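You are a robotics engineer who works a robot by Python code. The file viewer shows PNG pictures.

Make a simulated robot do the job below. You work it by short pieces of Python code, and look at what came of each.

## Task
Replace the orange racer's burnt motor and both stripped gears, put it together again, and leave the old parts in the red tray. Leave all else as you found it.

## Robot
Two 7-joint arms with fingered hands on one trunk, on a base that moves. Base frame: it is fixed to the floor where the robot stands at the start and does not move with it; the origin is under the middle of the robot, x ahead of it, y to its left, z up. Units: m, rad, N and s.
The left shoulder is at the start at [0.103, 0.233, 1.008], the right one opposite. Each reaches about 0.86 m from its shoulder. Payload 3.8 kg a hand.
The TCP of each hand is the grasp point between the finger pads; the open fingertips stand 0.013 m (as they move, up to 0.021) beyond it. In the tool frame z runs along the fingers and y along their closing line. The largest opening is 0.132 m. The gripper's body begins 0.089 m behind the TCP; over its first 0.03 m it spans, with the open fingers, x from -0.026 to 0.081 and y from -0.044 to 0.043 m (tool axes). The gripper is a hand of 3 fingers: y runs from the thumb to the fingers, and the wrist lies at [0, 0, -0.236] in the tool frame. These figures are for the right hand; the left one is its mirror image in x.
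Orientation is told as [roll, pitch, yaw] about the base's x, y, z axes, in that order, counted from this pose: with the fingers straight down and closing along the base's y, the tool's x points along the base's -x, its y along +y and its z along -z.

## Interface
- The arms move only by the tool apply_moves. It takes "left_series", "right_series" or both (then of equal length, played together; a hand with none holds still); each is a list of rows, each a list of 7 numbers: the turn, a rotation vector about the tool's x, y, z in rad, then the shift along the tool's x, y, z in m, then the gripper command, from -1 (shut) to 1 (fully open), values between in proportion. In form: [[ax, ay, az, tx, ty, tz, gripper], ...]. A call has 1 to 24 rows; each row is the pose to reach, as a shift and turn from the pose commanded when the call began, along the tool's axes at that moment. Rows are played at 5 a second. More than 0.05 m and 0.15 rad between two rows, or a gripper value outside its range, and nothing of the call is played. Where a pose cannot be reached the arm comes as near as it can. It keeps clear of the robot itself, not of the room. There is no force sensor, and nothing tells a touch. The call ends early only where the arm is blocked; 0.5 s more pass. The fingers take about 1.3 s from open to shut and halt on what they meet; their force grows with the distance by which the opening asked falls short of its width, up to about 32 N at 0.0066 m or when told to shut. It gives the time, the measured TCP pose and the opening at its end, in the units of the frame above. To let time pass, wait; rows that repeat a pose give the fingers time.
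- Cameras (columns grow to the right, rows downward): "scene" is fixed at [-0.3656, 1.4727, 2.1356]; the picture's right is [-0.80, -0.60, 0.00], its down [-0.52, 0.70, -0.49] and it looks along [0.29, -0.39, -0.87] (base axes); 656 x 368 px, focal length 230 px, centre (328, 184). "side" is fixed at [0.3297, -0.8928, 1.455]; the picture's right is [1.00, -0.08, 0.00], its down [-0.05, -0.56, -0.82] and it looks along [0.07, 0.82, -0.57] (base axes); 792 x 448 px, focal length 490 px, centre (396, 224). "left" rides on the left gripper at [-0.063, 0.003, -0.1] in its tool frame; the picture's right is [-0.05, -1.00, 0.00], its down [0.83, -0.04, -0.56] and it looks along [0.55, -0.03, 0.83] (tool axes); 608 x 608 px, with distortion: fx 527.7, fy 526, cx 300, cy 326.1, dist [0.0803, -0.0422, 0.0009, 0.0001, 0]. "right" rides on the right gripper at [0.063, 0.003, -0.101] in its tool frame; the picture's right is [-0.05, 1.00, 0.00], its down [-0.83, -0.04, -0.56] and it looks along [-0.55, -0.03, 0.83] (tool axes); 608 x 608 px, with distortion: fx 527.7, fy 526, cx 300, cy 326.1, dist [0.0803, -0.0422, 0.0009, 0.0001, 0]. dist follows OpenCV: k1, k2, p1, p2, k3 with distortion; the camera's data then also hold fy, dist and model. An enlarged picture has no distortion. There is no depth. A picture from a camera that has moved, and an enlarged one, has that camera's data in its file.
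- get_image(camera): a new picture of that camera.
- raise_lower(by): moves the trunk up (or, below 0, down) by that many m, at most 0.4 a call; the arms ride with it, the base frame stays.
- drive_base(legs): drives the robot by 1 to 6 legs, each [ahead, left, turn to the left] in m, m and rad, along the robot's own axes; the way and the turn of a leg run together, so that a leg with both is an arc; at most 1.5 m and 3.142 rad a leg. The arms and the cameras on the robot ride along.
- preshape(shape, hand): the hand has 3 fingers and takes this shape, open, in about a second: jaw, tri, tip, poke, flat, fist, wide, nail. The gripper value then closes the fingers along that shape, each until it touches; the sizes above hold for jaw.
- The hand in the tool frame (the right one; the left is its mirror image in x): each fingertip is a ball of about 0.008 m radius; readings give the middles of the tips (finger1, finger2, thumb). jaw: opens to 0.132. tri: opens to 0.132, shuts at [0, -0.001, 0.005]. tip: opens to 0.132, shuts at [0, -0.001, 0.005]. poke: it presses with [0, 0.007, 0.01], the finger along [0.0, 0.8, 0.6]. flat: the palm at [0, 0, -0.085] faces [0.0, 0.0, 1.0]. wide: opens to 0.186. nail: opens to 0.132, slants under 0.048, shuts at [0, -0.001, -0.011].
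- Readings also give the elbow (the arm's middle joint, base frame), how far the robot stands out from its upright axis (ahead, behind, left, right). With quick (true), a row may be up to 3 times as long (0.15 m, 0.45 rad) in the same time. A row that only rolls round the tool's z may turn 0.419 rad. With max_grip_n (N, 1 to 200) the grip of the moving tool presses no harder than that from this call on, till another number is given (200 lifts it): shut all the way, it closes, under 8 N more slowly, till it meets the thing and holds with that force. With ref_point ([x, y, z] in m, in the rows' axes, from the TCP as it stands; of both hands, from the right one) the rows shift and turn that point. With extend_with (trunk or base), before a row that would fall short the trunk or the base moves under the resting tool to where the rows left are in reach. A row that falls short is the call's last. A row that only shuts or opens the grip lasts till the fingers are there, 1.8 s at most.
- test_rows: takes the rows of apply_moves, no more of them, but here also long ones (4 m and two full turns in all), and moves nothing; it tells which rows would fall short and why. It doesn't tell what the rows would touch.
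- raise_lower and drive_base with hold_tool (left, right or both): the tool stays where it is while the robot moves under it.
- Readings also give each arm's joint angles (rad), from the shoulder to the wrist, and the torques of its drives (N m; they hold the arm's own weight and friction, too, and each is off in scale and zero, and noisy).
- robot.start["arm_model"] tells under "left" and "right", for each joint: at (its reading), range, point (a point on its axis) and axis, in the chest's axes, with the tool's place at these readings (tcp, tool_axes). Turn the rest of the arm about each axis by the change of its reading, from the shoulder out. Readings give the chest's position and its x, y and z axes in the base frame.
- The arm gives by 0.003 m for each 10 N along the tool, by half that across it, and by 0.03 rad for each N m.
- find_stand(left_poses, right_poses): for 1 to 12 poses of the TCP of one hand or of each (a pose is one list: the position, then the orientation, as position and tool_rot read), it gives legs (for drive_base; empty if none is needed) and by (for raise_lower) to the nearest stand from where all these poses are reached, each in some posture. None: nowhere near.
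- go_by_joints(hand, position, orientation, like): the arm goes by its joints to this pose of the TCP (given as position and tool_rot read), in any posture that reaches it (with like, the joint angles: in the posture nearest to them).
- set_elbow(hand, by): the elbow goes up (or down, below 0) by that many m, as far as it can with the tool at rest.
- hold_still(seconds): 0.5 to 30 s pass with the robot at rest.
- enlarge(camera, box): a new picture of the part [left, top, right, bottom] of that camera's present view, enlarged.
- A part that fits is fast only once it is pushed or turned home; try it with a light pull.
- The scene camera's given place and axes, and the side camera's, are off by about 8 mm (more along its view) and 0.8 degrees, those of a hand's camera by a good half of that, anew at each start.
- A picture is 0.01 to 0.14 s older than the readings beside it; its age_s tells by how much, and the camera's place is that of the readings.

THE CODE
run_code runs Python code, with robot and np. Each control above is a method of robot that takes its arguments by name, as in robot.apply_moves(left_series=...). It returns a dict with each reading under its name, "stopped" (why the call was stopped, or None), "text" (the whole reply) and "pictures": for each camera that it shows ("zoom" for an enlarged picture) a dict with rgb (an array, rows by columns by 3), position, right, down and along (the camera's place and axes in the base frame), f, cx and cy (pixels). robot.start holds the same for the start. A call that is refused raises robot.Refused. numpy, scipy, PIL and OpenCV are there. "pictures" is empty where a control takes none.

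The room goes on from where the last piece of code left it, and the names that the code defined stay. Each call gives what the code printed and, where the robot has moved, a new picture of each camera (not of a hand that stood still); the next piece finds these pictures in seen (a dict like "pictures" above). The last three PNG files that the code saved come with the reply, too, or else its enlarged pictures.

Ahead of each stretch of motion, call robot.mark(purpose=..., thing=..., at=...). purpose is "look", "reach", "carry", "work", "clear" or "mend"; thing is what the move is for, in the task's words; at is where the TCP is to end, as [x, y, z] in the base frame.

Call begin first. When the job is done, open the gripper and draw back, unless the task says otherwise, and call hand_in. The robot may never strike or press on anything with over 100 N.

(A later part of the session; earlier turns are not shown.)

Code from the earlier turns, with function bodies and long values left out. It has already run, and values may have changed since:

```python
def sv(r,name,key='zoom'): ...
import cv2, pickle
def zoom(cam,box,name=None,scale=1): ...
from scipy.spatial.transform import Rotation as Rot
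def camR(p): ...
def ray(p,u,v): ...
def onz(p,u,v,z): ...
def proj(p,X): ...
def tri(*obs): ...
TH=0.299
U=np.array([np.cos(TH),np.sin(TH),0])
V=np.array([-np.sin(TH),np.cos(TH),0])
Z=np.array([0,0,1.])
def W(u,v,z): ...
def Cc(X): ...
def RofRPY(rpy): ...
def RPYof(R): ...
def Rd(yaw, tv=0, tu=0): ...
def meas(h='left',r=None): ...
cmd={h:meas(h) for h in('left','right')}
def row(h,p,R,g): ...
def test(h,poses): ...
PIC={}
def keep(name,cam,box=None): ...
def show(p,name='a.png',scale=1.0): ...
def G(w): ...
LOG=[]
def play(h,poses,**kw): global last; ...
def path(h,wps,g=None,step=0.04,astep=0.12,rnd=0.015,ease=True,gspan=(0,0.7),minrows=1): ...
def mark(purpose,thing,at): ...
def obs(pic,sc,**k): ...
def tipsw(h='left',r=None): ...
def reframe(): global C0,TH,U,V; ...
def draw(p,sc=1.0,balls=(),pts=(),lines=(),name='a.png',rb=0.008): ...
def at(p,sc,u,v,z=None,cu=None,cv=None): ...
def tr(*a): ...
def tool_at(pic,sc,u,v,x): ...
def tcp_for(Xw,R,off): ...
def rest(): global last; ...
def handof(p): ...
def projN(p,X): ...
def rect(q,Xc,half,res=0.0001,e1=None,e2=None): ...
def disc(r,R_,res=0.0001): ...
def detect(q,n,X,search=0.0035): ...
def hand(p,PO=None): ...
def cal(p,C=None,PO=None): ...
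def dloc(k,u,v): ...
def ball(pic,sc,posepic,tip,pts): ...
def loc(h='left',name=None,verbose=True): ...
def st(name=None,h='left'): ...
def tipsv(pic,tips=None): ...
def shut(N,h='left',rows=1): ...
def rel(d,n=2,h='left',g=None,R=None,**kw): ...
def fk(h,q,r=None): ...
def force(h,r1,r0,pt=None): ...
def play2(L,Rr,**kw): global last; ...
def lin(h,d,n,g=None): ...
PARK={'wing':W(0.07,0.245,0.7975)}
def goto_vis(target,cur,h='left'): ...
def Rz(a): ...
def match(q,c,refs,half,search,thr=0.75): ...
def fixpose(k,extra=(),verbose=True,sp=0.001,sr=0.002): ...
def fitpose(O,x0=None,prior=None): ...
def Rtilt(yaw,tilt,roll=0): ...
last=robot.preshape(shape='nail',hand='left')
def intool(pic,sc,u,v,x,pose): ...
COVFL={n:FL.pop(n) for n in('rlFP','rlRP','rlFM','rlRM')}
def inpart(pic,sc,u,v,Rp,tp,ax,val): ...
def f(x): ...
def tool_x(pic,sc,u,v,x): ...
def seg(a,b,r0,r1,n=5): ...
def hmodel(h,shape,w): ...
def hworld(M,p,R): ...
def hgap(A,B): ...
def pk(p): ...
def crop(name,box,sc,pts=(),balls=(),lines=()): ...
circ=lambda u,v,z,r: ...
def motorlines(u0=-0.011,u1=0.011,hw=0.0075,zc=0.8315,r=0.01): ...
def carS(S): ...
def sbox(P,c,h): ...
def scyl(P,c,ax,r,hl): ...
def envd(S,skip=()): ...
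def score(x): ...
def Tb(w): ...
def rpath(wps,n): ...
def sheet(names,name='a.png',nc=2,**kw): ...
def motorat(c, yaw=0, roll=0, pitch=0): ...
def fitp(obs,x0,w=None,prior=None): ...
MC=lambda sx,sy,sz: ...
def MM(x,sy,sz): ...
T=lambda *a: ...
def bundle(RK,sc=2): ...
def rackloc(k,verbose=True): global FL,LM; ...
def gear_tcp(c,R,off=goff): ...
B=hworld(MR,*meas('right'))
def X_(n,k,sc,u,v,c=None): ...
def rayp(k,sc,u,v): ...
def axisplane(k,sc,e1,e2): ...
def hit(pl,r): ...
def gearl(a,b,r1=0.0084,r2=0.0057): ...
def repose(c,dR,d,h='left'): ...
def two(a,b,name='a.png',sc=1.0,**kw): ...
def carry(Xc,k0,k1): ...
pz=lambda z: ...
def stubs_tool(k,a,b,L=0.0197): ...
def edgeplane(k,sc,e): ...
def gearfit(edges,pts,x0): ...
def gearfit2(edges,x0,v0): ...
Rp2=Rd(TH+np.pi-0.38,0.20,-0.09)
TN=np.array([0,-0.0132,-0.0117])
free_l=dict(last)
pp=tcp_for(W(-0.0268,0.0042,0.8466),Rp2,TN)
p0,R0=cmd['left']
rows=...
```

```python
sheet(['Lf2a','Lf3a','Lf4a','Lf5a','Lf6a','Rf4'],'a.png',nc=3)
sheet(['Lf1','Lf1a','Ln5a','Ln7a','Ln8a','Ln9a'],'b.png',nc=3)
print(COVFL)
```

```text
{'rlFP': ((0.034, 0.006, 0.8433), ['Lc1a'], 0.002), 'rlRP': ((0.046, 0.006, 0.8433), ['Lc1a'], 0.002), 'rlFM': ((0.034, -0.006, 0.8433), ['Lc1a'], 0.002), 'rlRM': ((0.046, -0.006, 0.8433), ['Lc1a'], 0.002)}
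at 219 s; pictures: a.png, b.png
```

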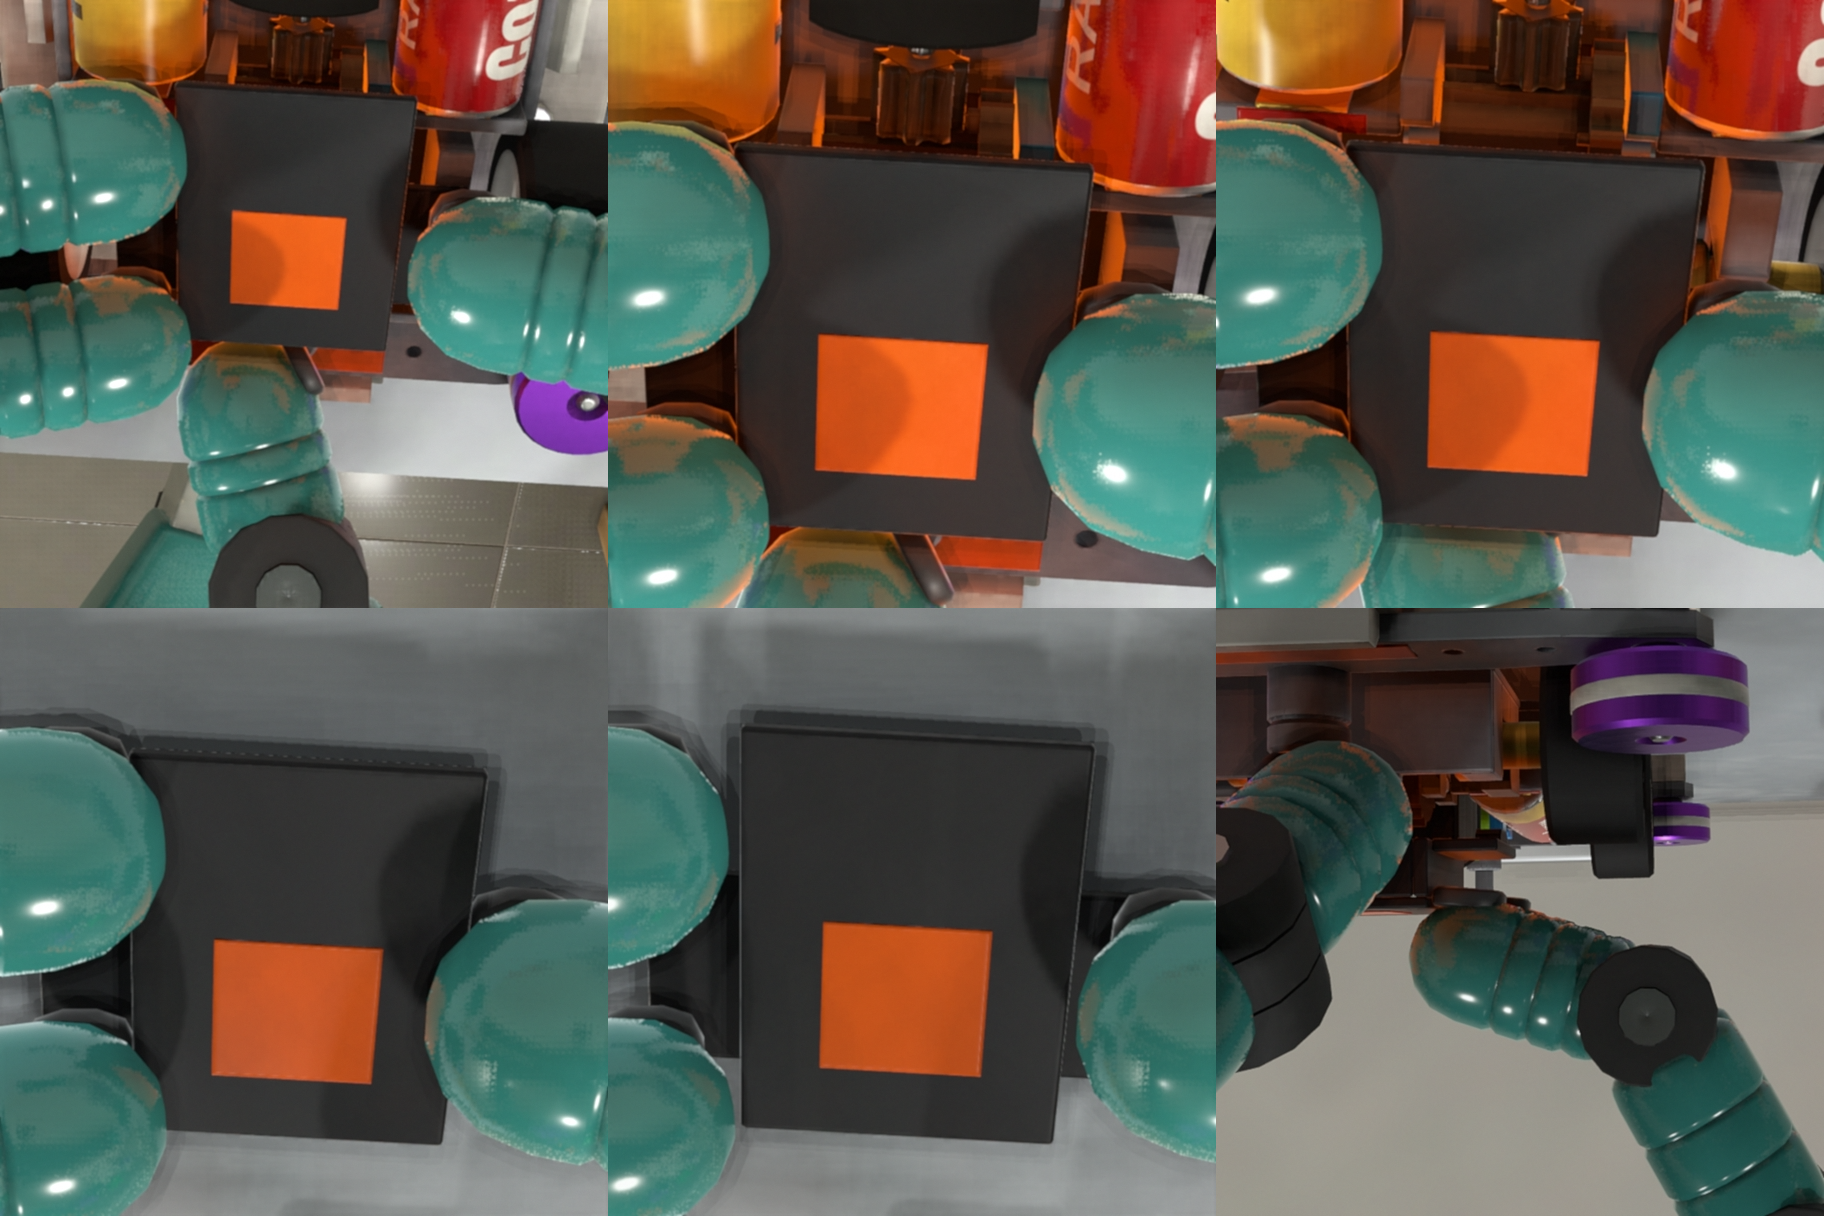

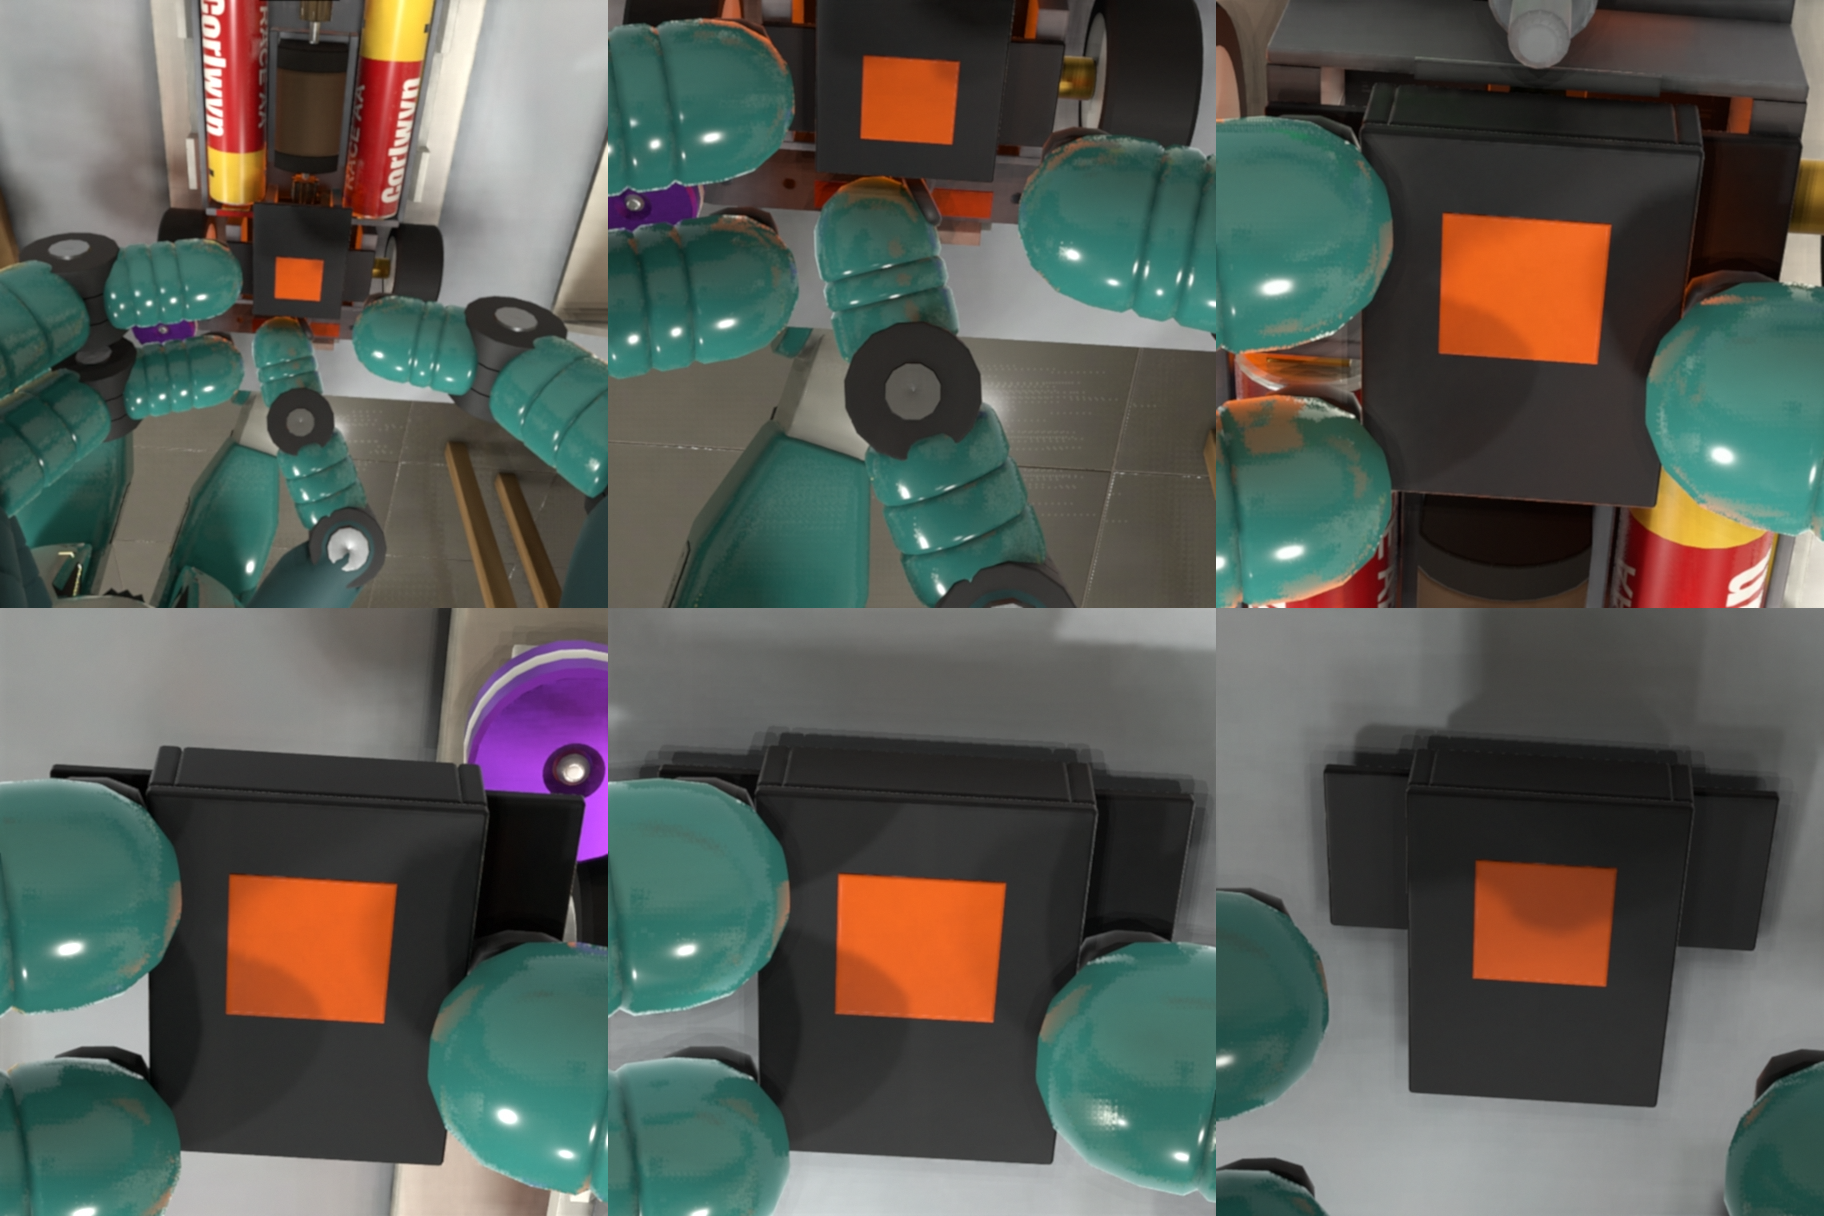

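```python
Rn=Rd(TH,0,0.035)
p0,R0=cmd['left']
tgt=W(0.122,0.047,0.7865)
wps=[(W(-0.032,-0.007,0.850),R0),(W(-0.012,0.005,0.872),Rd(TH+np.pi-0.6,0.12,-0.05)),(W(0.05,0.035,0.878),Rd(TH+1.3,0.03,0)),(W(0.115,0.047,0.855),Rd(TH+0.15,0,0.03)),(W(0.122,0.047,0.83),Rn),(tgt+0.016*Z,Rn)]
rows=path('left',wps,g=G(0.0235),step=0.03,astep=0.2,rnd=0.012,gspan=(0.2,0.8))
print(len(rows))
pr=cmd['left']
for p,R,g in rows:
    S=hworld(hmodel('left','nail',(g+1)*0.066),p,R)
    e=sorted([(round(float(v.min()),4),k) for k,v in envd(S).items()])[:2]
    print(Cc(p).round(3),round(float(np.linalg.norm(Rot.from_matrix(pr[1].T@R).as_rotvec())),2),round(float(np.linalg.norm(p-pr[0])),3),hgap(S,B)[0],e); pr=(p,R)
print(test('left',[(p,R) for p,R,g in rows][:24]))
```

```text
38
[-0.034 -0.009  0.833] 0.0 0.002 0.0092 [(-0.0022, 'cell1'), (0.0001, 'wall-1')]
[-0.033 -0.008  0.839] 0.0 0.005 0.0107 [(0.003, 'cell1'), (0.0052, 'motor')]
[-0.032 -0.007  0.846] 0.0 0.007 0.0134 [(0.0093, 'motor'), (0.0098, 'cell1')]
[-0.032 -0.007  0.85 ] 0.06 0.005 0.0167 [(0.0137, 'motor'), (0.0147, 'cell1')]
[-0.031 -0.006  0.851] 0.1 0.001 0.0186 [(0.0154, 'motor'), (0.0159, 'cell1')]
[-0.03  -0.006  0.852] 0.13 0.001 0.021 [(0.0154, 'wheel-11'), (0.0165, 'motor')]
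[-0.029 -0.005  0.853] 0.15 0.002 0.024 [(0.0151, 'wheel-11'), (0.0161, 'motor')]
[-0.028 -0.004  0.855] 0.17 0.002 0.0256 [(0.0153, 'wheel-11'), (0.0164, 'motor')]
[-0.026 -0.004  0.856] 0.19 0.002 0.0248 [(0.0163, 'wheel-11'), (0.0174, 'motor')]
[-0.025 -0.003  0.858] 0.19 0.002 0.0234 [(0.018, 'wheel-11'), (0.0188, 'motor')]
[-0.024 -0.002  0.859] 0.19 0.002 0.0221 [(0.0202, 'motor'), (0.0203, 'wheel-11')]
[-0.022 -0.001  0.861] 0.19 0.002 0.0202 [(0.0216, 'motor'), (0.0229, 'wheel-11')]
[-0.021 -0.     0.862] 0.19 0.002 0.0185 [(0.0231, 'motor'), (0.0259, 'wheel-11')]
[-0.02   0.     0.864] 0.19 0.002 0.017 [(0.0248, 'motor'), (0.0288, 'spur-1')]
[-0.018  0.001  0.865] 0.19 0.002 0.0164 [(0.0269, 'motor'), (0.0304, 'spur-1')]
[-0.017  0.002  0.867] 0.19 0.002 0.0173 [(0.0261, 'sign'), (0.0293, 'motor')]
[-0.015  0.003  0.868] 0.19 0.002 0.0201 [(0.0242, 'sign'), (0.0316, 'motor')]
[-0.014  0.004  0.87 ] 0.19 0.002 0.0247 [(0.0263, 'sign'), (0.0334, 'wheel-1-1')]
[-0.013  0.005  0.871] 0.19 0.002 0.0305 [(0.032, 'sign'), (0.0338, 'wheel-1-1')]
[-0.008  0.007  0.872] 0.03 0.006 0.0347 [(0.0345, 'motor'), (0.0354, 'sign')]
[0.002 0.012 0.873] 0.19 0.011 0.0374 [(0.0345, 'motor'), (0.0345, 'sign')]
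[0.011 0.016 0.874] 0.19 0.011 0.042 [(0.0353, 'motor'), (0.0356, 'sign')]
[0.021 0.021 0.875] 0.19 0.011 0.0481 [(0.0368, 'wheel11'), (0.0371, 'motor')]
[0.031 0.026 0.876] 0.19 0.011 0.0569 [(0.0375, 'wheel11'), (0.0395, 'post')]
[0.04  0.03  0.877] 0.19 0.011 0.06 [(0.0399, 'post'), (0.0399, 'wheel11')]
[0.05  0.035 0.878] 0.19 0.011 0.0634 [(0.0376, 'wheel11'), (0.041, 'post')]
[0.061 0.037 0.874] 0.19 0.011 0.0713 [(0.0348, 'wheel11'), (0.0387, 'post')]
[0.072 0.039 0.87 ] 0.19 0.012 0.0836 [(0.035, 'wheel11'), (0.0373, 'post')]
[0.082 0.041 0.867] 0.19 0.012 0.0992 [(0.0354, 'roller11'), (0.0375, 'post')]
[0.093 0.043 0.863] 0.19 0.012 0.1164 [(0.0355, 'roller11'), (0.0393, 'post')]
[0.103 0.045 0.859] 0.17 0.01 0.1325 [(0.0394, 'roller11'), (0.0418, 'post')]
[0.111 0.046 0.856] 0.15 0.009 0.1423 [(0.0412, 'roller11'), (0.0436, 'bump1')]
[0.118 0.047 0.846] 0.1 0.012 0.1413 [(0.0365, 'roller11'), (0.0372, 'bump1')]
[0.121 0.047 0.83 ] 0.06 0.016 0.1381 [(0.0292, 'bump1'), (0.0314, 'roller11')]
[0.122 0.047 0.818] 0.0 0.012 0.1321 [(0.0252, 'bump1'), (0.0301, 'roller11')]
[0.122 0.047 0.81 ] 0.0 0.009 0.1275 [(0.0231, 'bump1'), (0.0238, 'table')]
[0.122 0.047 0.804] 0.0 0.005 0.1249 [(0.0186, 'table'), (0.0226, 'bump1')]
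[0.122 0.047 0.802] 0.0 0.002 0.124 [(0.0168, 'table'), (0.0226, 'bump1')]
left hand would fall short: row 10, 11, 12, 13, 14, 15, 16, 17, 18, 19, 20, 21, 22, 23, 24 (row 10: joint 1, 7 at its end (1 is at the shoulder); short by 0.003 m and 0.105 rad; another posture of the arm reaches the last pose; with extend_with the robot looks for a place from which the rows are in reach)
left fingertips at the last pose, as now bent (base frame): [[0.562, 0.025, 0.89], [0.555, 0.048, 0.886], [0.535, 0.028, 0.887]]
at 219 s; pictures: scene, side
```

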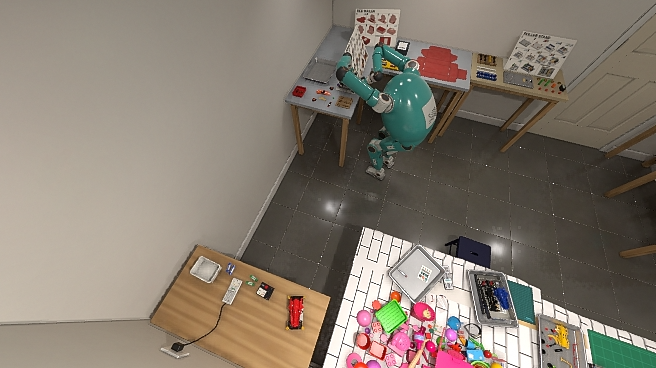

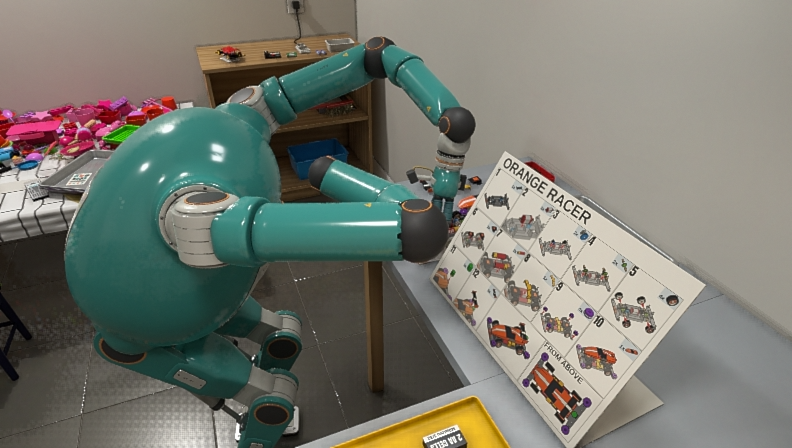

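```python
import types, builtins
gl=globals(); used={}
def names(co):
    s=set(co.co_names)
    for c in co.co_consts:
        if isinstance(c,types.CodeType): s|=names(c)
    return s
for k,f in list(gl.items()):
    if isinstance(f,types.FunctionType) and f.__globals__ is gl:
        for n in names(f.__code__):
            if n in gl and not isinstance(gl[n],(types.FunctionType,types.ModuleType,type)): used.setdefault(n,[]).append(k)
for n,v in used.items(): print(n,v[:8])
```

```text
robot ['zoom', 'test', 'keep', 'play', 'mark', 'rest', 'play2']
C0 ['W', 'Cc', 'reframe', 'at', 'fitpose', 'inpart', 'carS']
V ['W', 'Cc', 'Rd', 'reframe', 'at', 'rect', 'f', 'rel']
Z ['W', 'f', 'rel', 'lin', 'fitpose', 'inpart', 'fitp', 'gearl']
U ['W', 'Cc', 'Rd', 'reframe', 'at', 'rect', 'f', 'rel']
R0 ['RofRPY', 'RPYof']
last ['meas', 'play', 'st', 'tipsw', 'rest', 'tipsv', 'loc', 'fk']
cmd ['row', 'play', 'path', 'st', 'loc', 'f', 'shut', 'rel']
PIC ['keep', 'cal', 'bundle', 'draw', 'tool_at', 'loc', 'hand', 'fixpose']
grip ['play', 'path', 'f', 'rel', 'play2', 'lin']
LOG ['play', 'play2']
OBS ['obs']
BALL ['ball']
CAL ['cal']
POSE ['cal', 'bundle', 'fixpose']
r_ ['bundle', 'pk', 'fixpose', 'fitpose', 'seg', 'rpath', 'pz']
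x ['bundle', 'fixpose', 'fitpose', 'fitp', 'gearfit', 'gearfit2']
TH ['reframe', 'score', 'motorat']
PTS ['reframe']
MOUNT ['handof']
NP ['loc']
LM ['fixpose', 'rackloc', 'X_']
FL ['fixpose', 'rackloc']
AM ['fk']
LS ['score']
RFL ['rackloc']
GO ['gear_tcp', 'stubs_tool']
pa ['pz']
at 219 s; pictures: none, as the robot has not moved
```

```python
_RREF=np.diag([-1.,1.,-1.]); R0=_RREF.copy()
def RofRPY(rpy): return Rot.from_euler('xyz',rpy).as_matrix()@_RREF
def RPYof(R): return Rot.from_matrix(R@_RREF).as_euler('xyz')
p,R=st('Lx2')
Rn=Rd(TH,0,0.035); print(np.abs(Rn-PARK['fcover'][1]).max())
pa0,Ra0=cmd['left']
tgt=W(0.122,0.047,0.7865)
wps=[(W(-0.032,-0.007,0.850),Ra0),(W(-0.012,0.005,0.872),Rd(TH+np.pi-0.6,0.12,-0.05)),(W(0.05,0.035,0.878),Rd(TH+1.3,0.03,0)),(W(0.115,0.047,0.855),Rd(TH+0.15,0,0.03)),(W(0.122,0.047,0.83),Rn),(tgt+0.016*Z,Rn)]
rows=path('left',wps,g=G(0.0235),step=0.03,astep=0.2,rnd=0.012,gspan=(0.2,0.8))
def chk(rows,shape='nail',other=None):
    pr=cmd['left']; other=B if other is None else other
    for p,R,g in rows:
        S=hworld(hmodel('left',shape,(g+1)*0.066),p,R)
        e=sorted([(round(float(v.min()),4),k) for k,v in envd(S).items()])[:2]
        print(Cc(p).round(3),round(float(np.linalg.norm(Rot.from_matrix(pr[1].T@R).as_rotvec())),2),round(float(np.linalg.norm(p-pr[0])),3),hgap(S,other)[0],e); pr=(p,R)
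print(len(rows)); chk(rows)
print(test('left',[(p,R) for p,R,g in rows][:24]))
```

```text
marks ['fP', 'fM', 'hrP1', 'hrM1', 'hrM2'] res [0.5 0.5 0.5] corr [-0.0002 -0.0002 -0.0016 -0.0012  0.0004 -0.0008]
t 218.8 vis [-0.0334 -0.0099  0.8345] read [-0.0332 -0.0084  0.8339] cmd [-0.0339 -0.009   0.8318] rpy [ 0.1548 -0.1537  3.0409] w 0.0098
 tips tool [[-0.0116, 0.0131, -0.0108], [0.0121, 0.0119, -0.0103], [0.0, -0.0134, -0.0128]] car [[-0.0466, -0.0165, 0.8488], [-0.0247, -0.0246, 0.8445], [-0.026, 0.0035, 0.8449]]
 tau [14.47, 3.45, 4.37, -1.24, 0.1, -0.33, -0.03] q [2.464, 0.747, -1.761, 1.517, -0.942, 1.258, 2.604]
0.0
21
[-0.034 -0.009  0.835] 0.0 0.003 0.0095 [(-0.0009, 'cell1'), (0.0014, 'wall-1')]
[-0.032 -0.007  0.844] 0.0 0.009 0.0129 [(0.0079, 'motor'), (0.0081, 'cell1')]
[-0.026 -0.004  0.856] 0.06 0.014 0.0215 [(0.0172, 'motor'), (0.0208, 'cell1')]
[-0.014  0.003  0.869] 0.14 0.019 0.0327 [(0.03, 'motor'), (0.0344, 'cell1')]
[-0.004  0.009  0.873] 0.18 0.012 0.0388 [(0.0348, 'motor'), (0.037, 'wheel11')]
[0.005 0.013 0.874] 0.19 0.011 0.0443 [(0.0347, 'wheel11'), (0.0365, 'motor')]
[0.015 0.018 0.875] 0.19 0.011 0.051 [(0.0353, 'wheel11'), (0.0375, 'motor')]
[0.024 0.023 0.876] 0.19 0.011 0.059 [(0.036, 'wheel11'), (0.0385, 'motor')]
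[0.034 0.027 0.876] 0.19 0.011 0.0632 [(0.0375, 'wheel11'), (0.0398, 'post')]
[0.043 0.032 0.877] 0.19 0.011 0.0666 [(0.0405, 'wheel11'), (0.041, 'post')]
[0.053 0.035 0.877] 0.19 0.011 0.0736 [(0.0395, 'wheel11'), (0.0418, 'post')]
[0.063 0.037 0.873] 0.19 0.011 0.078 [(0.0353, 'wheel11'), (0.0405, 'post')]
[0.074 0.039 0.869] 0.19 0.011 0.0843 [(0.0329, 'wheel11'), (0.0406, 'roller11')]
[0.085 0.041 0.866] 0.19 0.011 0.0942 [(0.0339, 'wheel11'), (0.0367, 'roller11')]
[0.095 0.043 0.862] 0.19 0.011 0.1073 [(0.0336, 'roller11'), (0.0386, 'wheel11')]
[0.106 0.045 0.858] 0.19 0.011 0.1226 [(0.0346, 'roller11'), (0.0394, 'bump1')]
[0.116 0.047 0.85 ] 0.18 0.013 0.1374 [(0.0365, 'roller11'), (0.0384, 'bump1')]
[0.121 0.047 0.83 ] 0.13 0.02 0.1466 [(0.0317, 'bump1'), (0.034, 'roller11')]
[0.122 0.047 0.815] 0.0 0.015 0.1449 [(0.0288, 'bump1'), (0.0308, 'table')]
[0.122 0.047 0.806] 0.0 0.009 0.1405 [(0.0214, 'table'), (0.0288, 'bump1')]
[0.122 0.047 0.802] 0.0 0.003 0.1392 [(0.0183, 'table'), (0.0288, 'bump1')]
every row is in reach
left fingertips at the last pose, as now bent (base frame): [[0.638, 0.093, 0.814], [0.615, 0.086, 0.814], [0.634, 0.066, 0.815]]
at 219 s; pictures: scene, side
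```

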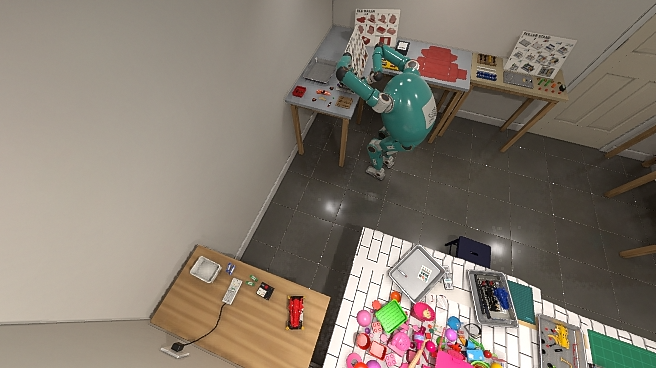

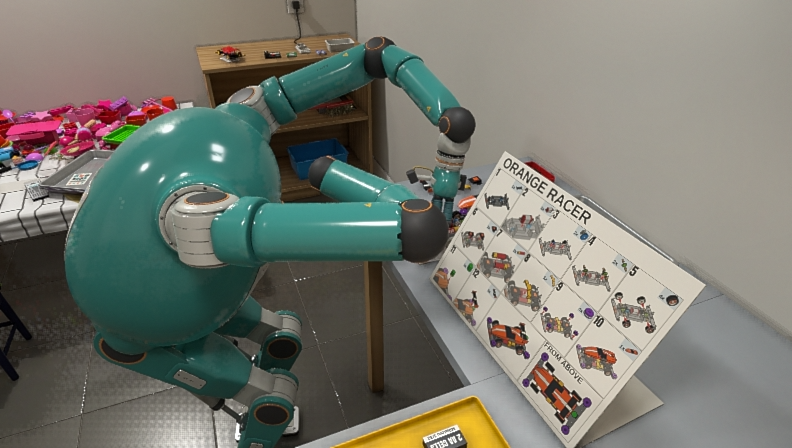

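```python
mark('reach','front gear cover',tgt+0.016*Z)
play('left',rows,quick=True,max_grip_n=16)
p,R=st('Lu1'); keep('Lu1a','left',[200,170,400,370]); keep('Ru1','right',[100,220,380,500])
sheet(['Lu1','Lu1a','Ru1','Lf6a'],'a.png')
```

```text
marks ['rP', 'hrP1', 'hrM1', 'hrP2'] res [0.4 0.4 1.2] corr [ 0.0001  0.0006  0.0005  0.     -0.0006 -0.0005]
t 223.3 vis [0.1223 0.0483 0.8021] read [0.1214 0.046  0.8024] cmd [0.122  0.047  0.8025] rpy [ 0.0378 -0.0033  0.3018] w 0.022
 tips tool [[-0.0123, 0.0197, -0.0104], [0.0118, 0.02, -0.0098], [0.0002, -0.0211, -0.0115]] car [[0.1345, 0.0676, 0.8133], [0.1104, 0.0679, 0.8126], [0.1221, 0.0268, 0.8128]]
 tau [19.25, 5.28, 5.26, -1.13, -0.13, -0.01, 0.0] q [2.234, 0.723, -1.559, 1.126, -1.351, 1.513, -0.401]
at 223 s; pictures: scene, left, side, a.png
```

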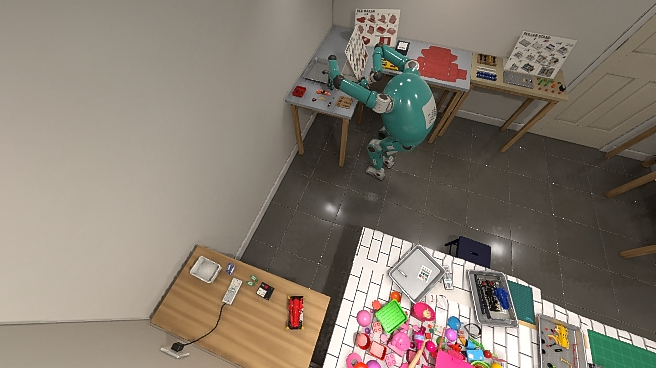

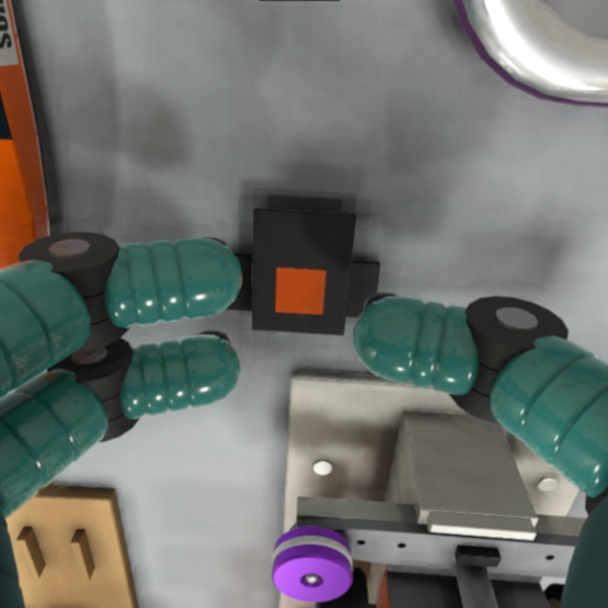

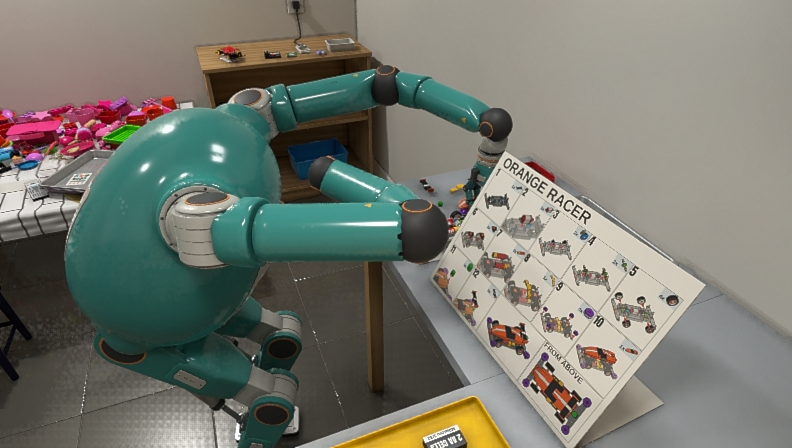

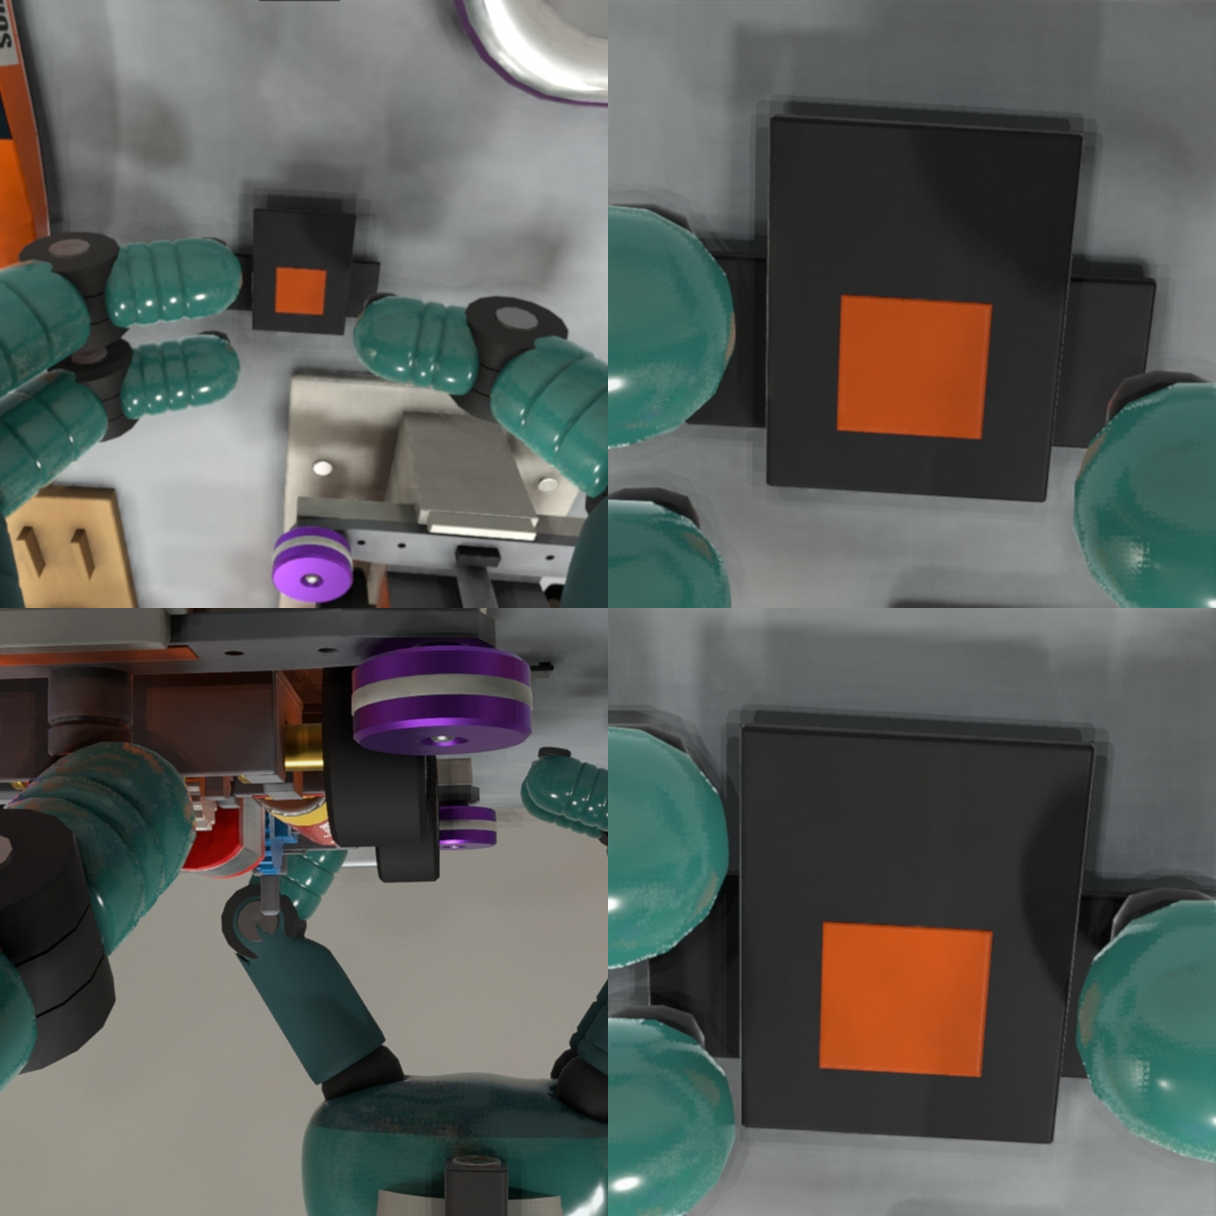

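```python
from scipy.ndimage import map_coordinates, gaussian_filter
RC=np.c_[U,V,Z]
def xf(x,m): return W(*x[:3])+(RC@Rot.from_euler('xyz',x[3:]).as_matrix()@np.array(m).T).T
def labelc(k):
    im=PIC[k]['rgb'].astype(float); s=im[...,0]-im[...,2]; s=gaussian_filter(s,0.8)
    m=((s>70)&(im[...,1]<0.62*im[...,0])&(im[...,0]>120)).astype(np.uint8)
    cs,_=cv2.findContours(m,cv2.RETR_EXTERNAL,cv2.CHAIN_APPROX_NONE); best=None
    for c in cs:
        a=cv2.contourArea(c)
        if a<800: continue
        ap=cv2.approxPolyDP(c,0.03*cv2.arcLength(c,True),True)
        if len(ap)!=4: continue
        r=cv2.minAreaRect(c); fill=a/(r[1][0]*r[1][1]); asp=min(r[1])/max(r[1])
        if fill>0.88 and asp>0.65 and (best is None or a>best[0]): best=(a,ap[:,0].astype(float))
    q=best[1]; c=q.mean(0); q=q[np.argsort(np.arctan2(q[:,1]-c[1],q[:,0]-c[0]))]  # TL,TR,BR,BL
    Ls=[]
    for i in range(4):
        a,b=q[i],q[(i+1)%4]; t=(b-a)/np.linalg.norm(b-a); n=np.array([t[1],-t[0]]); P=[]
        for f in np.linspace(0.12,0.88,25):
            p=a+(b-a)*f; d=np.arange(-7,7.01,0.1); v=map_coordinates(s,[p[1]+n[1]*d,p[0]+n[0]*d],order=1)
            h=(v[:15].mean()+v[-15:].mean())/2; j=np.nonzero(v>h)[0][-1]; P.append(p+n*d[min(j,len(d)-1)])
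        vx,vy,x0,y0=cv2.fitLine(np.float32(P),cv2.DIST_HUBER,0,0.01,0.01).ravel(); Ls.append(np.cross([x0,y0,1],[x0+vx,y0+vy,1]))
    out=[]
    for i in range(4):
        h=np.cross(Ls[i-1],Ls[i]); out.append(h[:2]/h[2])
    return np.array(out)
def covobs(k,s,corners=(),sc=1):
    """s=-1 front, +1 rear; model origin: top face centre line at |u|=0.036; corners TL,TR,BR,BL (None if hidden)"""
    q=labelc(k); ul=sorted([s*0.034-s*0.036,s*0.046-s*0.036]); uc=sorted([s*0.0202-s*0.036,s*0.0517-s*0.036])
    O=[(k,1,*q[i],(ul[a],b*0.006,0.0003)) for i,(a,b) in enumerate(((1,1),(1,-1),(0,-1),(0,1)))]
    for c,(a,b) in zip(corners,((1,1),(1,-1),(0,-1),(0,1))):
        if c is not None: O.append((k,sc,*c,(uc[a],b*0.0118,0)))
    return O
def covlines(x,s):
    uc=sorted([s*0.0202-s*0.036,s*0.0517-s*0.036]); ul=sorted([s*0.034-s*0.036,s*0.046-s*0.036])
    sq=lambda us,v,z:list(xf(x,[(us[0],v,z),(us[1],v,z),(us[1],-v,z),(us[0],-v,z),(us[0],v,z)]))
    return [sq(uc,0.0118,0),sq(ul,0.006,0.0003)]
def intool(x,k):
    p,R=hand(k); M=RC@Rot.from_euler('xyz',x[3:]).as_matrix()
    return (R.T@(W(*x[:3])-p)).round(4), Rot.from_matrix(RC.T@Rn@R.T@M).as_euler('xyz').round(3)
for k,x0,cs in (('Lf3a',(-0.036,0,0.843,0,0,0),[(132,149),(485,172),(437,541),None]),('Lf2a',(-0.036,0,0.843,0,0,0),[(177,85),(416,100),(385,351),None]),('Lf6a',(0.122,0.047,0.791,0,0,0),[(134,121),(485,139),(445,535),(135,518)]),('Lu1a',(0.122,0.047,0.791,0,0,0),[(163,119),(474,136),(438,501),(160,485)]),('Lf5a',(0.122,0.047,0.791,0,0,0),[(131,146),(486,166),(441,535),None]),('Lf4a',(-0.036,0,0.85,0,0,0),[(131,146),(487,167),(443,536),None])):
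    x,e=fitp(covobs(k,-1,cs),x0); print(k,x.round(4),e,intool(x,k))
    x,e=fitp(covobs(k,-1,cs),x0,prior=[1,1,1,.003,.003,1]); print('   level',x.round(4),e.max(),intool(x,k))
```

```text
Lf3a [-0.0364 -0.      0.8422  0.0036  0.0108 -0.009 ] [0.11 0.06 0.02 0.05 0.11 0.02 0.09] (array([ 0.0008, -0.0009, -0.0053]), array([ 0.008,  0.014, -0.008]))
   level [-0.0363  0.      0.8425  0.0001  0.0008 -0.0089] 0.16 (array([ 0.0006, -0.0009, -0.0056]), array([ 0.004,  0.004, -0.008]))
Lf2a [-0.0363 -0.0001  0.8422  0.002   0.0087 -0.0069] [0.05 0.02 0.01 0.05 0.07 0.01 0.07] (array([-0.0008,  0.0002, -0.0054]), array([ 0.008,  0.012, -0.007]))
   level [-0.0362 -0.0001  0.8425  0.      0.0006 -0.007 ] 0.11 (array([-0.0009,  0.0002, -0.0057]), array([ 0.006,  0.004, -0.007]))
Lf6a [ 0.1223  0.0459  0.7891 -0.0036  0.1111  0.0053] [0.03 0.02 0.06 0.06 0.05 0.03 0.07 0.03] (array([-0.0005, -0.0011, -0.0049]), array([-0.   ,  0.115,  0.008]))
   level [ 0.124   0.0459  0.7922 -0.0002  0.0089  0.0043] 0.64 (array([-0.0023, -0.001 , -0.0079]), array([0.003, 0.013, 0.007]))
Lu1a [ 0.1226  0.047   0.79   -0.001   0.1093  0.0068] [0.04 0.03 0.07 0.07 0.06 0.04 0.07 0.05] (array([-0.0003, -0.0018,  0.012 ]), array([-0.004,  0.113,  0.005]))
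   level [ 0.1241  0.0469  0.7931 -0.      0.0068  0.0061] 0.56 (array([-0.0018, -0.0017,  0.0089]), array([-0.003,  0.01 ,  0.005]))
Lf5a [ 0.1214  0.0458  0.7897  0.0089  0.0036 -0.0013] [0.03 0.05 0.03 0.02 0.06 0.02 0.07] (array([ 0.0005, -0.0011, -0.0054]), array([0.013, 0.008, 0.001]))
   level [0.1214 0.0458 0.7898 0.0004 0.0002 0.0001] 0.08 (array([ 0.0004, -0.0011, -0.0054]), array([0.004, 0.004, 0.003]))
Lf4a [-0.0377  0.0003  0.8497  0.0013 -0.0013  0.0011] [0.02 0.04 0.06 0.05 0.06 0.02 0.12] (array([ 0.0003, -0.0011, -0.0056]), array([0.004, 0.004, 0.003]))
   level [-0.0377  0.0003  0.8497  0.0001 -0.0001  0.0014] 0.12 (array([ 0.0004, -0.0011, -0.0056]), array([0.003, 0.005, 0.003]))
at 223 s; pictures: none, as the robot has not moved
```

```python
def aim(pt,Rt,k,h='left'):
    p,R=hand(k); pc,Rc=cmd[h]; return pc+(pt-p), Rt@R.T@Rc
def partR(x): return RC@Rot.from_euler('xyz',x[3:]).as_matrix()
x,e=fitp(covobs('Lu1a',-1,[(163,119),(474,136),(438,501),(160,485)]),(0.122,0.047,0.791,0,0,0))
Rt=partR(x)@RC.T@Rn; pt=W(*x[:3])-Rt@np.array([0.0,-0.0010,-0.0042])
pc,Rc=aim(pt,Rt,'Lu1a'); print(Cc(pt),Cc(pc),RPYof(Rc))
mark('reach','front gear cover',pc)
rows=path('left',[(pc+0.006*Z,Rc),(pc,Rc)],step=0.008,astep=0.08,rnd=0.002); print(len(rows))
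play('left',rows)
p,R=st('Lu2'); keep('Lu2a','left',[200,200,400,400])
show(PIC['Lu2a'],'a.png')
```

```text
[0.1221 0.0481 0.7858] [0.1219 0.0468 0.7863] [0.031  0.1126 0.3058]
3
 marks ['hrP1', 'hrP2'] res [0.  0.1 0.1] corr [ 0.0002 -0.0006  0.0003 -0.0017 -0.0003  0.0003]
t 224.4 vis [0.1213 0.0481 0.786 ] read [0.1221 0.0468 0.7863] cmd [0.1219 0.0468 0.7863] rpy [0.031  0.1085 0.3086] w 0.022
 tips tool [[-0.0123, 0.0197, -0.0104], [0.0118, 0.02, -0.0098], [0.0002, -0.0211, -0.0115]] car [[0.1346, 0.0676, 0.7957], [0.1106, 0.0677, 0.7977], [0.1225, 0.0267, 0.7968]]
 tau [18.35, 4.4, 4.83, -1.51, 0.01, -0.01, -0.07] q [2.189, 0.667, -1.536, 0.969, -1.285, 1.566, -0.503]
at 224 s; pictures: scene, left, side, a.png
```

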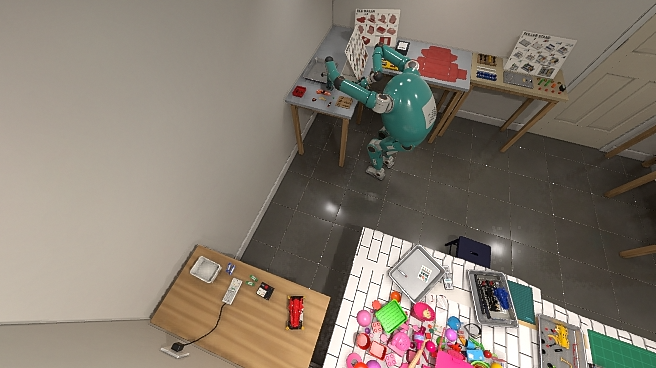

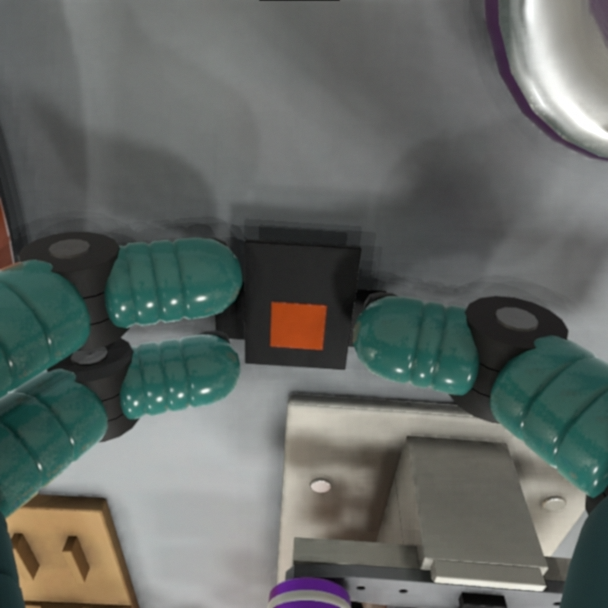

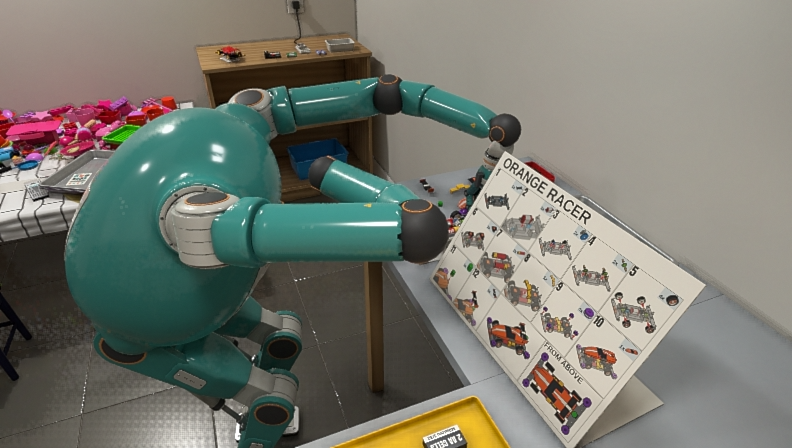

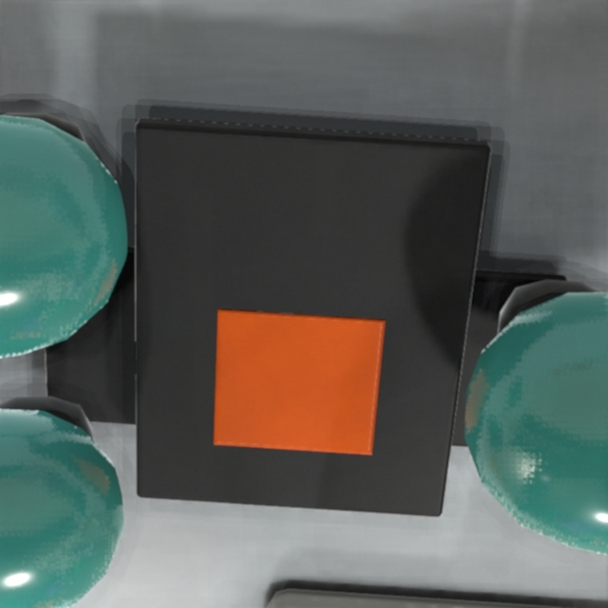

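```python
x,e=fitp(covobs('Lu2a',-1,[(138,123),(490,146),(441,516),(137,497)]),(0.122,0.047,0.791,0,0,0)); print(x.round(4),e,intool(x,'Lu2a'))
```

```text
[0.1221 0.0468 0.7897 0.001  0.1173 0.0005] [0.05 0.08 0.04 0.03 0.06 0.04 0.07 0.01] (array([-0.0003, -0.0012, -0.0038]), array([ 0.006,  0.009, -0.008]))
at 224 s; pictures: none, as the robot has not moved
```

```python
pc,Rc=cmd['left']; pc=pc-0.0005*Z
play('left',[(pc,Rc,G(0.0235)),(pc,Rc,G(0.013)),(pc,Rc,G(0.013))],max_grip_n=16)
print(last['left_grip_width'],last['left_fingertips'])
keep('Lu3a','left',[200,200,400,400]); show(PIC['Lu3a'],'b.png')
if 0.016<last['left_grip_width']<0.0197:
    hv=W(-0.0364,0.0000,0.8472)
    rows=path('left',[(pc+0.025*Z,None),(W(0.112,0.042,0.862),Rn),(W(0.06,0.02,0.874),Rn),(W(-0.028,0.001,0.870),Rn),(W(-0.0364,0,0.860),Rn),(hv,Rn)],step=0.028,rnd=0.012)
    print(len(rows)); chk(rows)
    mark('carry','front gear cover',hv); play('left',rows)
    p,R=st('Lu4'); keep('Lu4a','left',[200,200,400,400]); keep('Ru4','right',[100,260,300,460]); free_l=dict(last)
    two('Lu4a','Ru4')
```

```text
0.0181 [[-0.0116, 0.0164, -0.0103], [0.012, 0.0169, -0.011], [-0.0004, -0.0177, -0.0123]]
12
[0.122 0.047 0.791] 0.0 0.005 0.1476 [(0.0063, 'table'), (0.0284, 'bump1')]
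[0.122 0.047 0.806] 0.0 0.015 0.1502 [(0.0215, 'table'), (0.0268, 'bump1')]
[0.118 0.045 0.83 ] 0.04 0.025 0.1446 [(0.0268, 'bump1'), (0.029, 'roller11')]
[0.112 0.042 0.856] 0.06 0.026 0.1399 [(0.0373, 'roller11'), (0.0401, 'bump1')]
[0.093 0.034 0.866] 0.01 0.024 0.1229 [(0.0345, 'post'), (0.038, 'roller11')]
[0.069 0.024 0.872] 0.0 0.027 0.1026 [(0.0289, 'post'), (0.0359, 'wheel11')]
[0.043 0.016 0.873] 0.0 0.026 0.0817 [(0.0321, 'post'), (0.0363, 'wheel1-1')]
[0.017 0.011 0.872] 0.0 0.027 0.0615 [(0.0339, 'motor'), (0.0355, 'wheel11')]
[-0.009  0.005  0.871] 0.0 0.027 0.0453 [(0.0302, 'sign'), (0.0325, 'motor')]
[-0.031  0.001  0.865] 0.0 0.023 0.0267 [(0.0269, 'sign'), (0.0282, 'wheel-1-1')]
[-0.036 -0.     0.852] 0.0 0.014 0.0135 [(0.0146, 'wheel-1-1'), (0.0163, 'wheel-11')]
[-0.036  0.     0.847] 0.0 0.005 0.0095 [(0.0095, 'wheel-1-1'), (0.0113, 'wheel-11')]
 no landmarks
t 228.3 vis [-0.0361  0.0003  0.8456] read [-0.0376 -0.0004  0.8461] cmd [-0.0364  0.      0.8472] rpy [0.0377 0.0034 0.302 ] w 0.0177
 tips tool [[-0.0116, 0.0164, -0.0103], [0.012, 0.0169, -0.011], [-0.0004, -0.0177, -0.0123]] car [[-0.0245, 0.0163, 0.8564], [-0.0481, 0.0168, 0.8572], [-0.0356, -0.0178, 0.8572]]
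 tau [15.96, 3.98, 6.12, -1.03, -0.1, -0.09, 0.02] q [2.356, 0.71, -1.499, 1.602, -1.283, 1.517, 0.106]
at 228 s; pictures: scene, left, side, b.png, a.png
```

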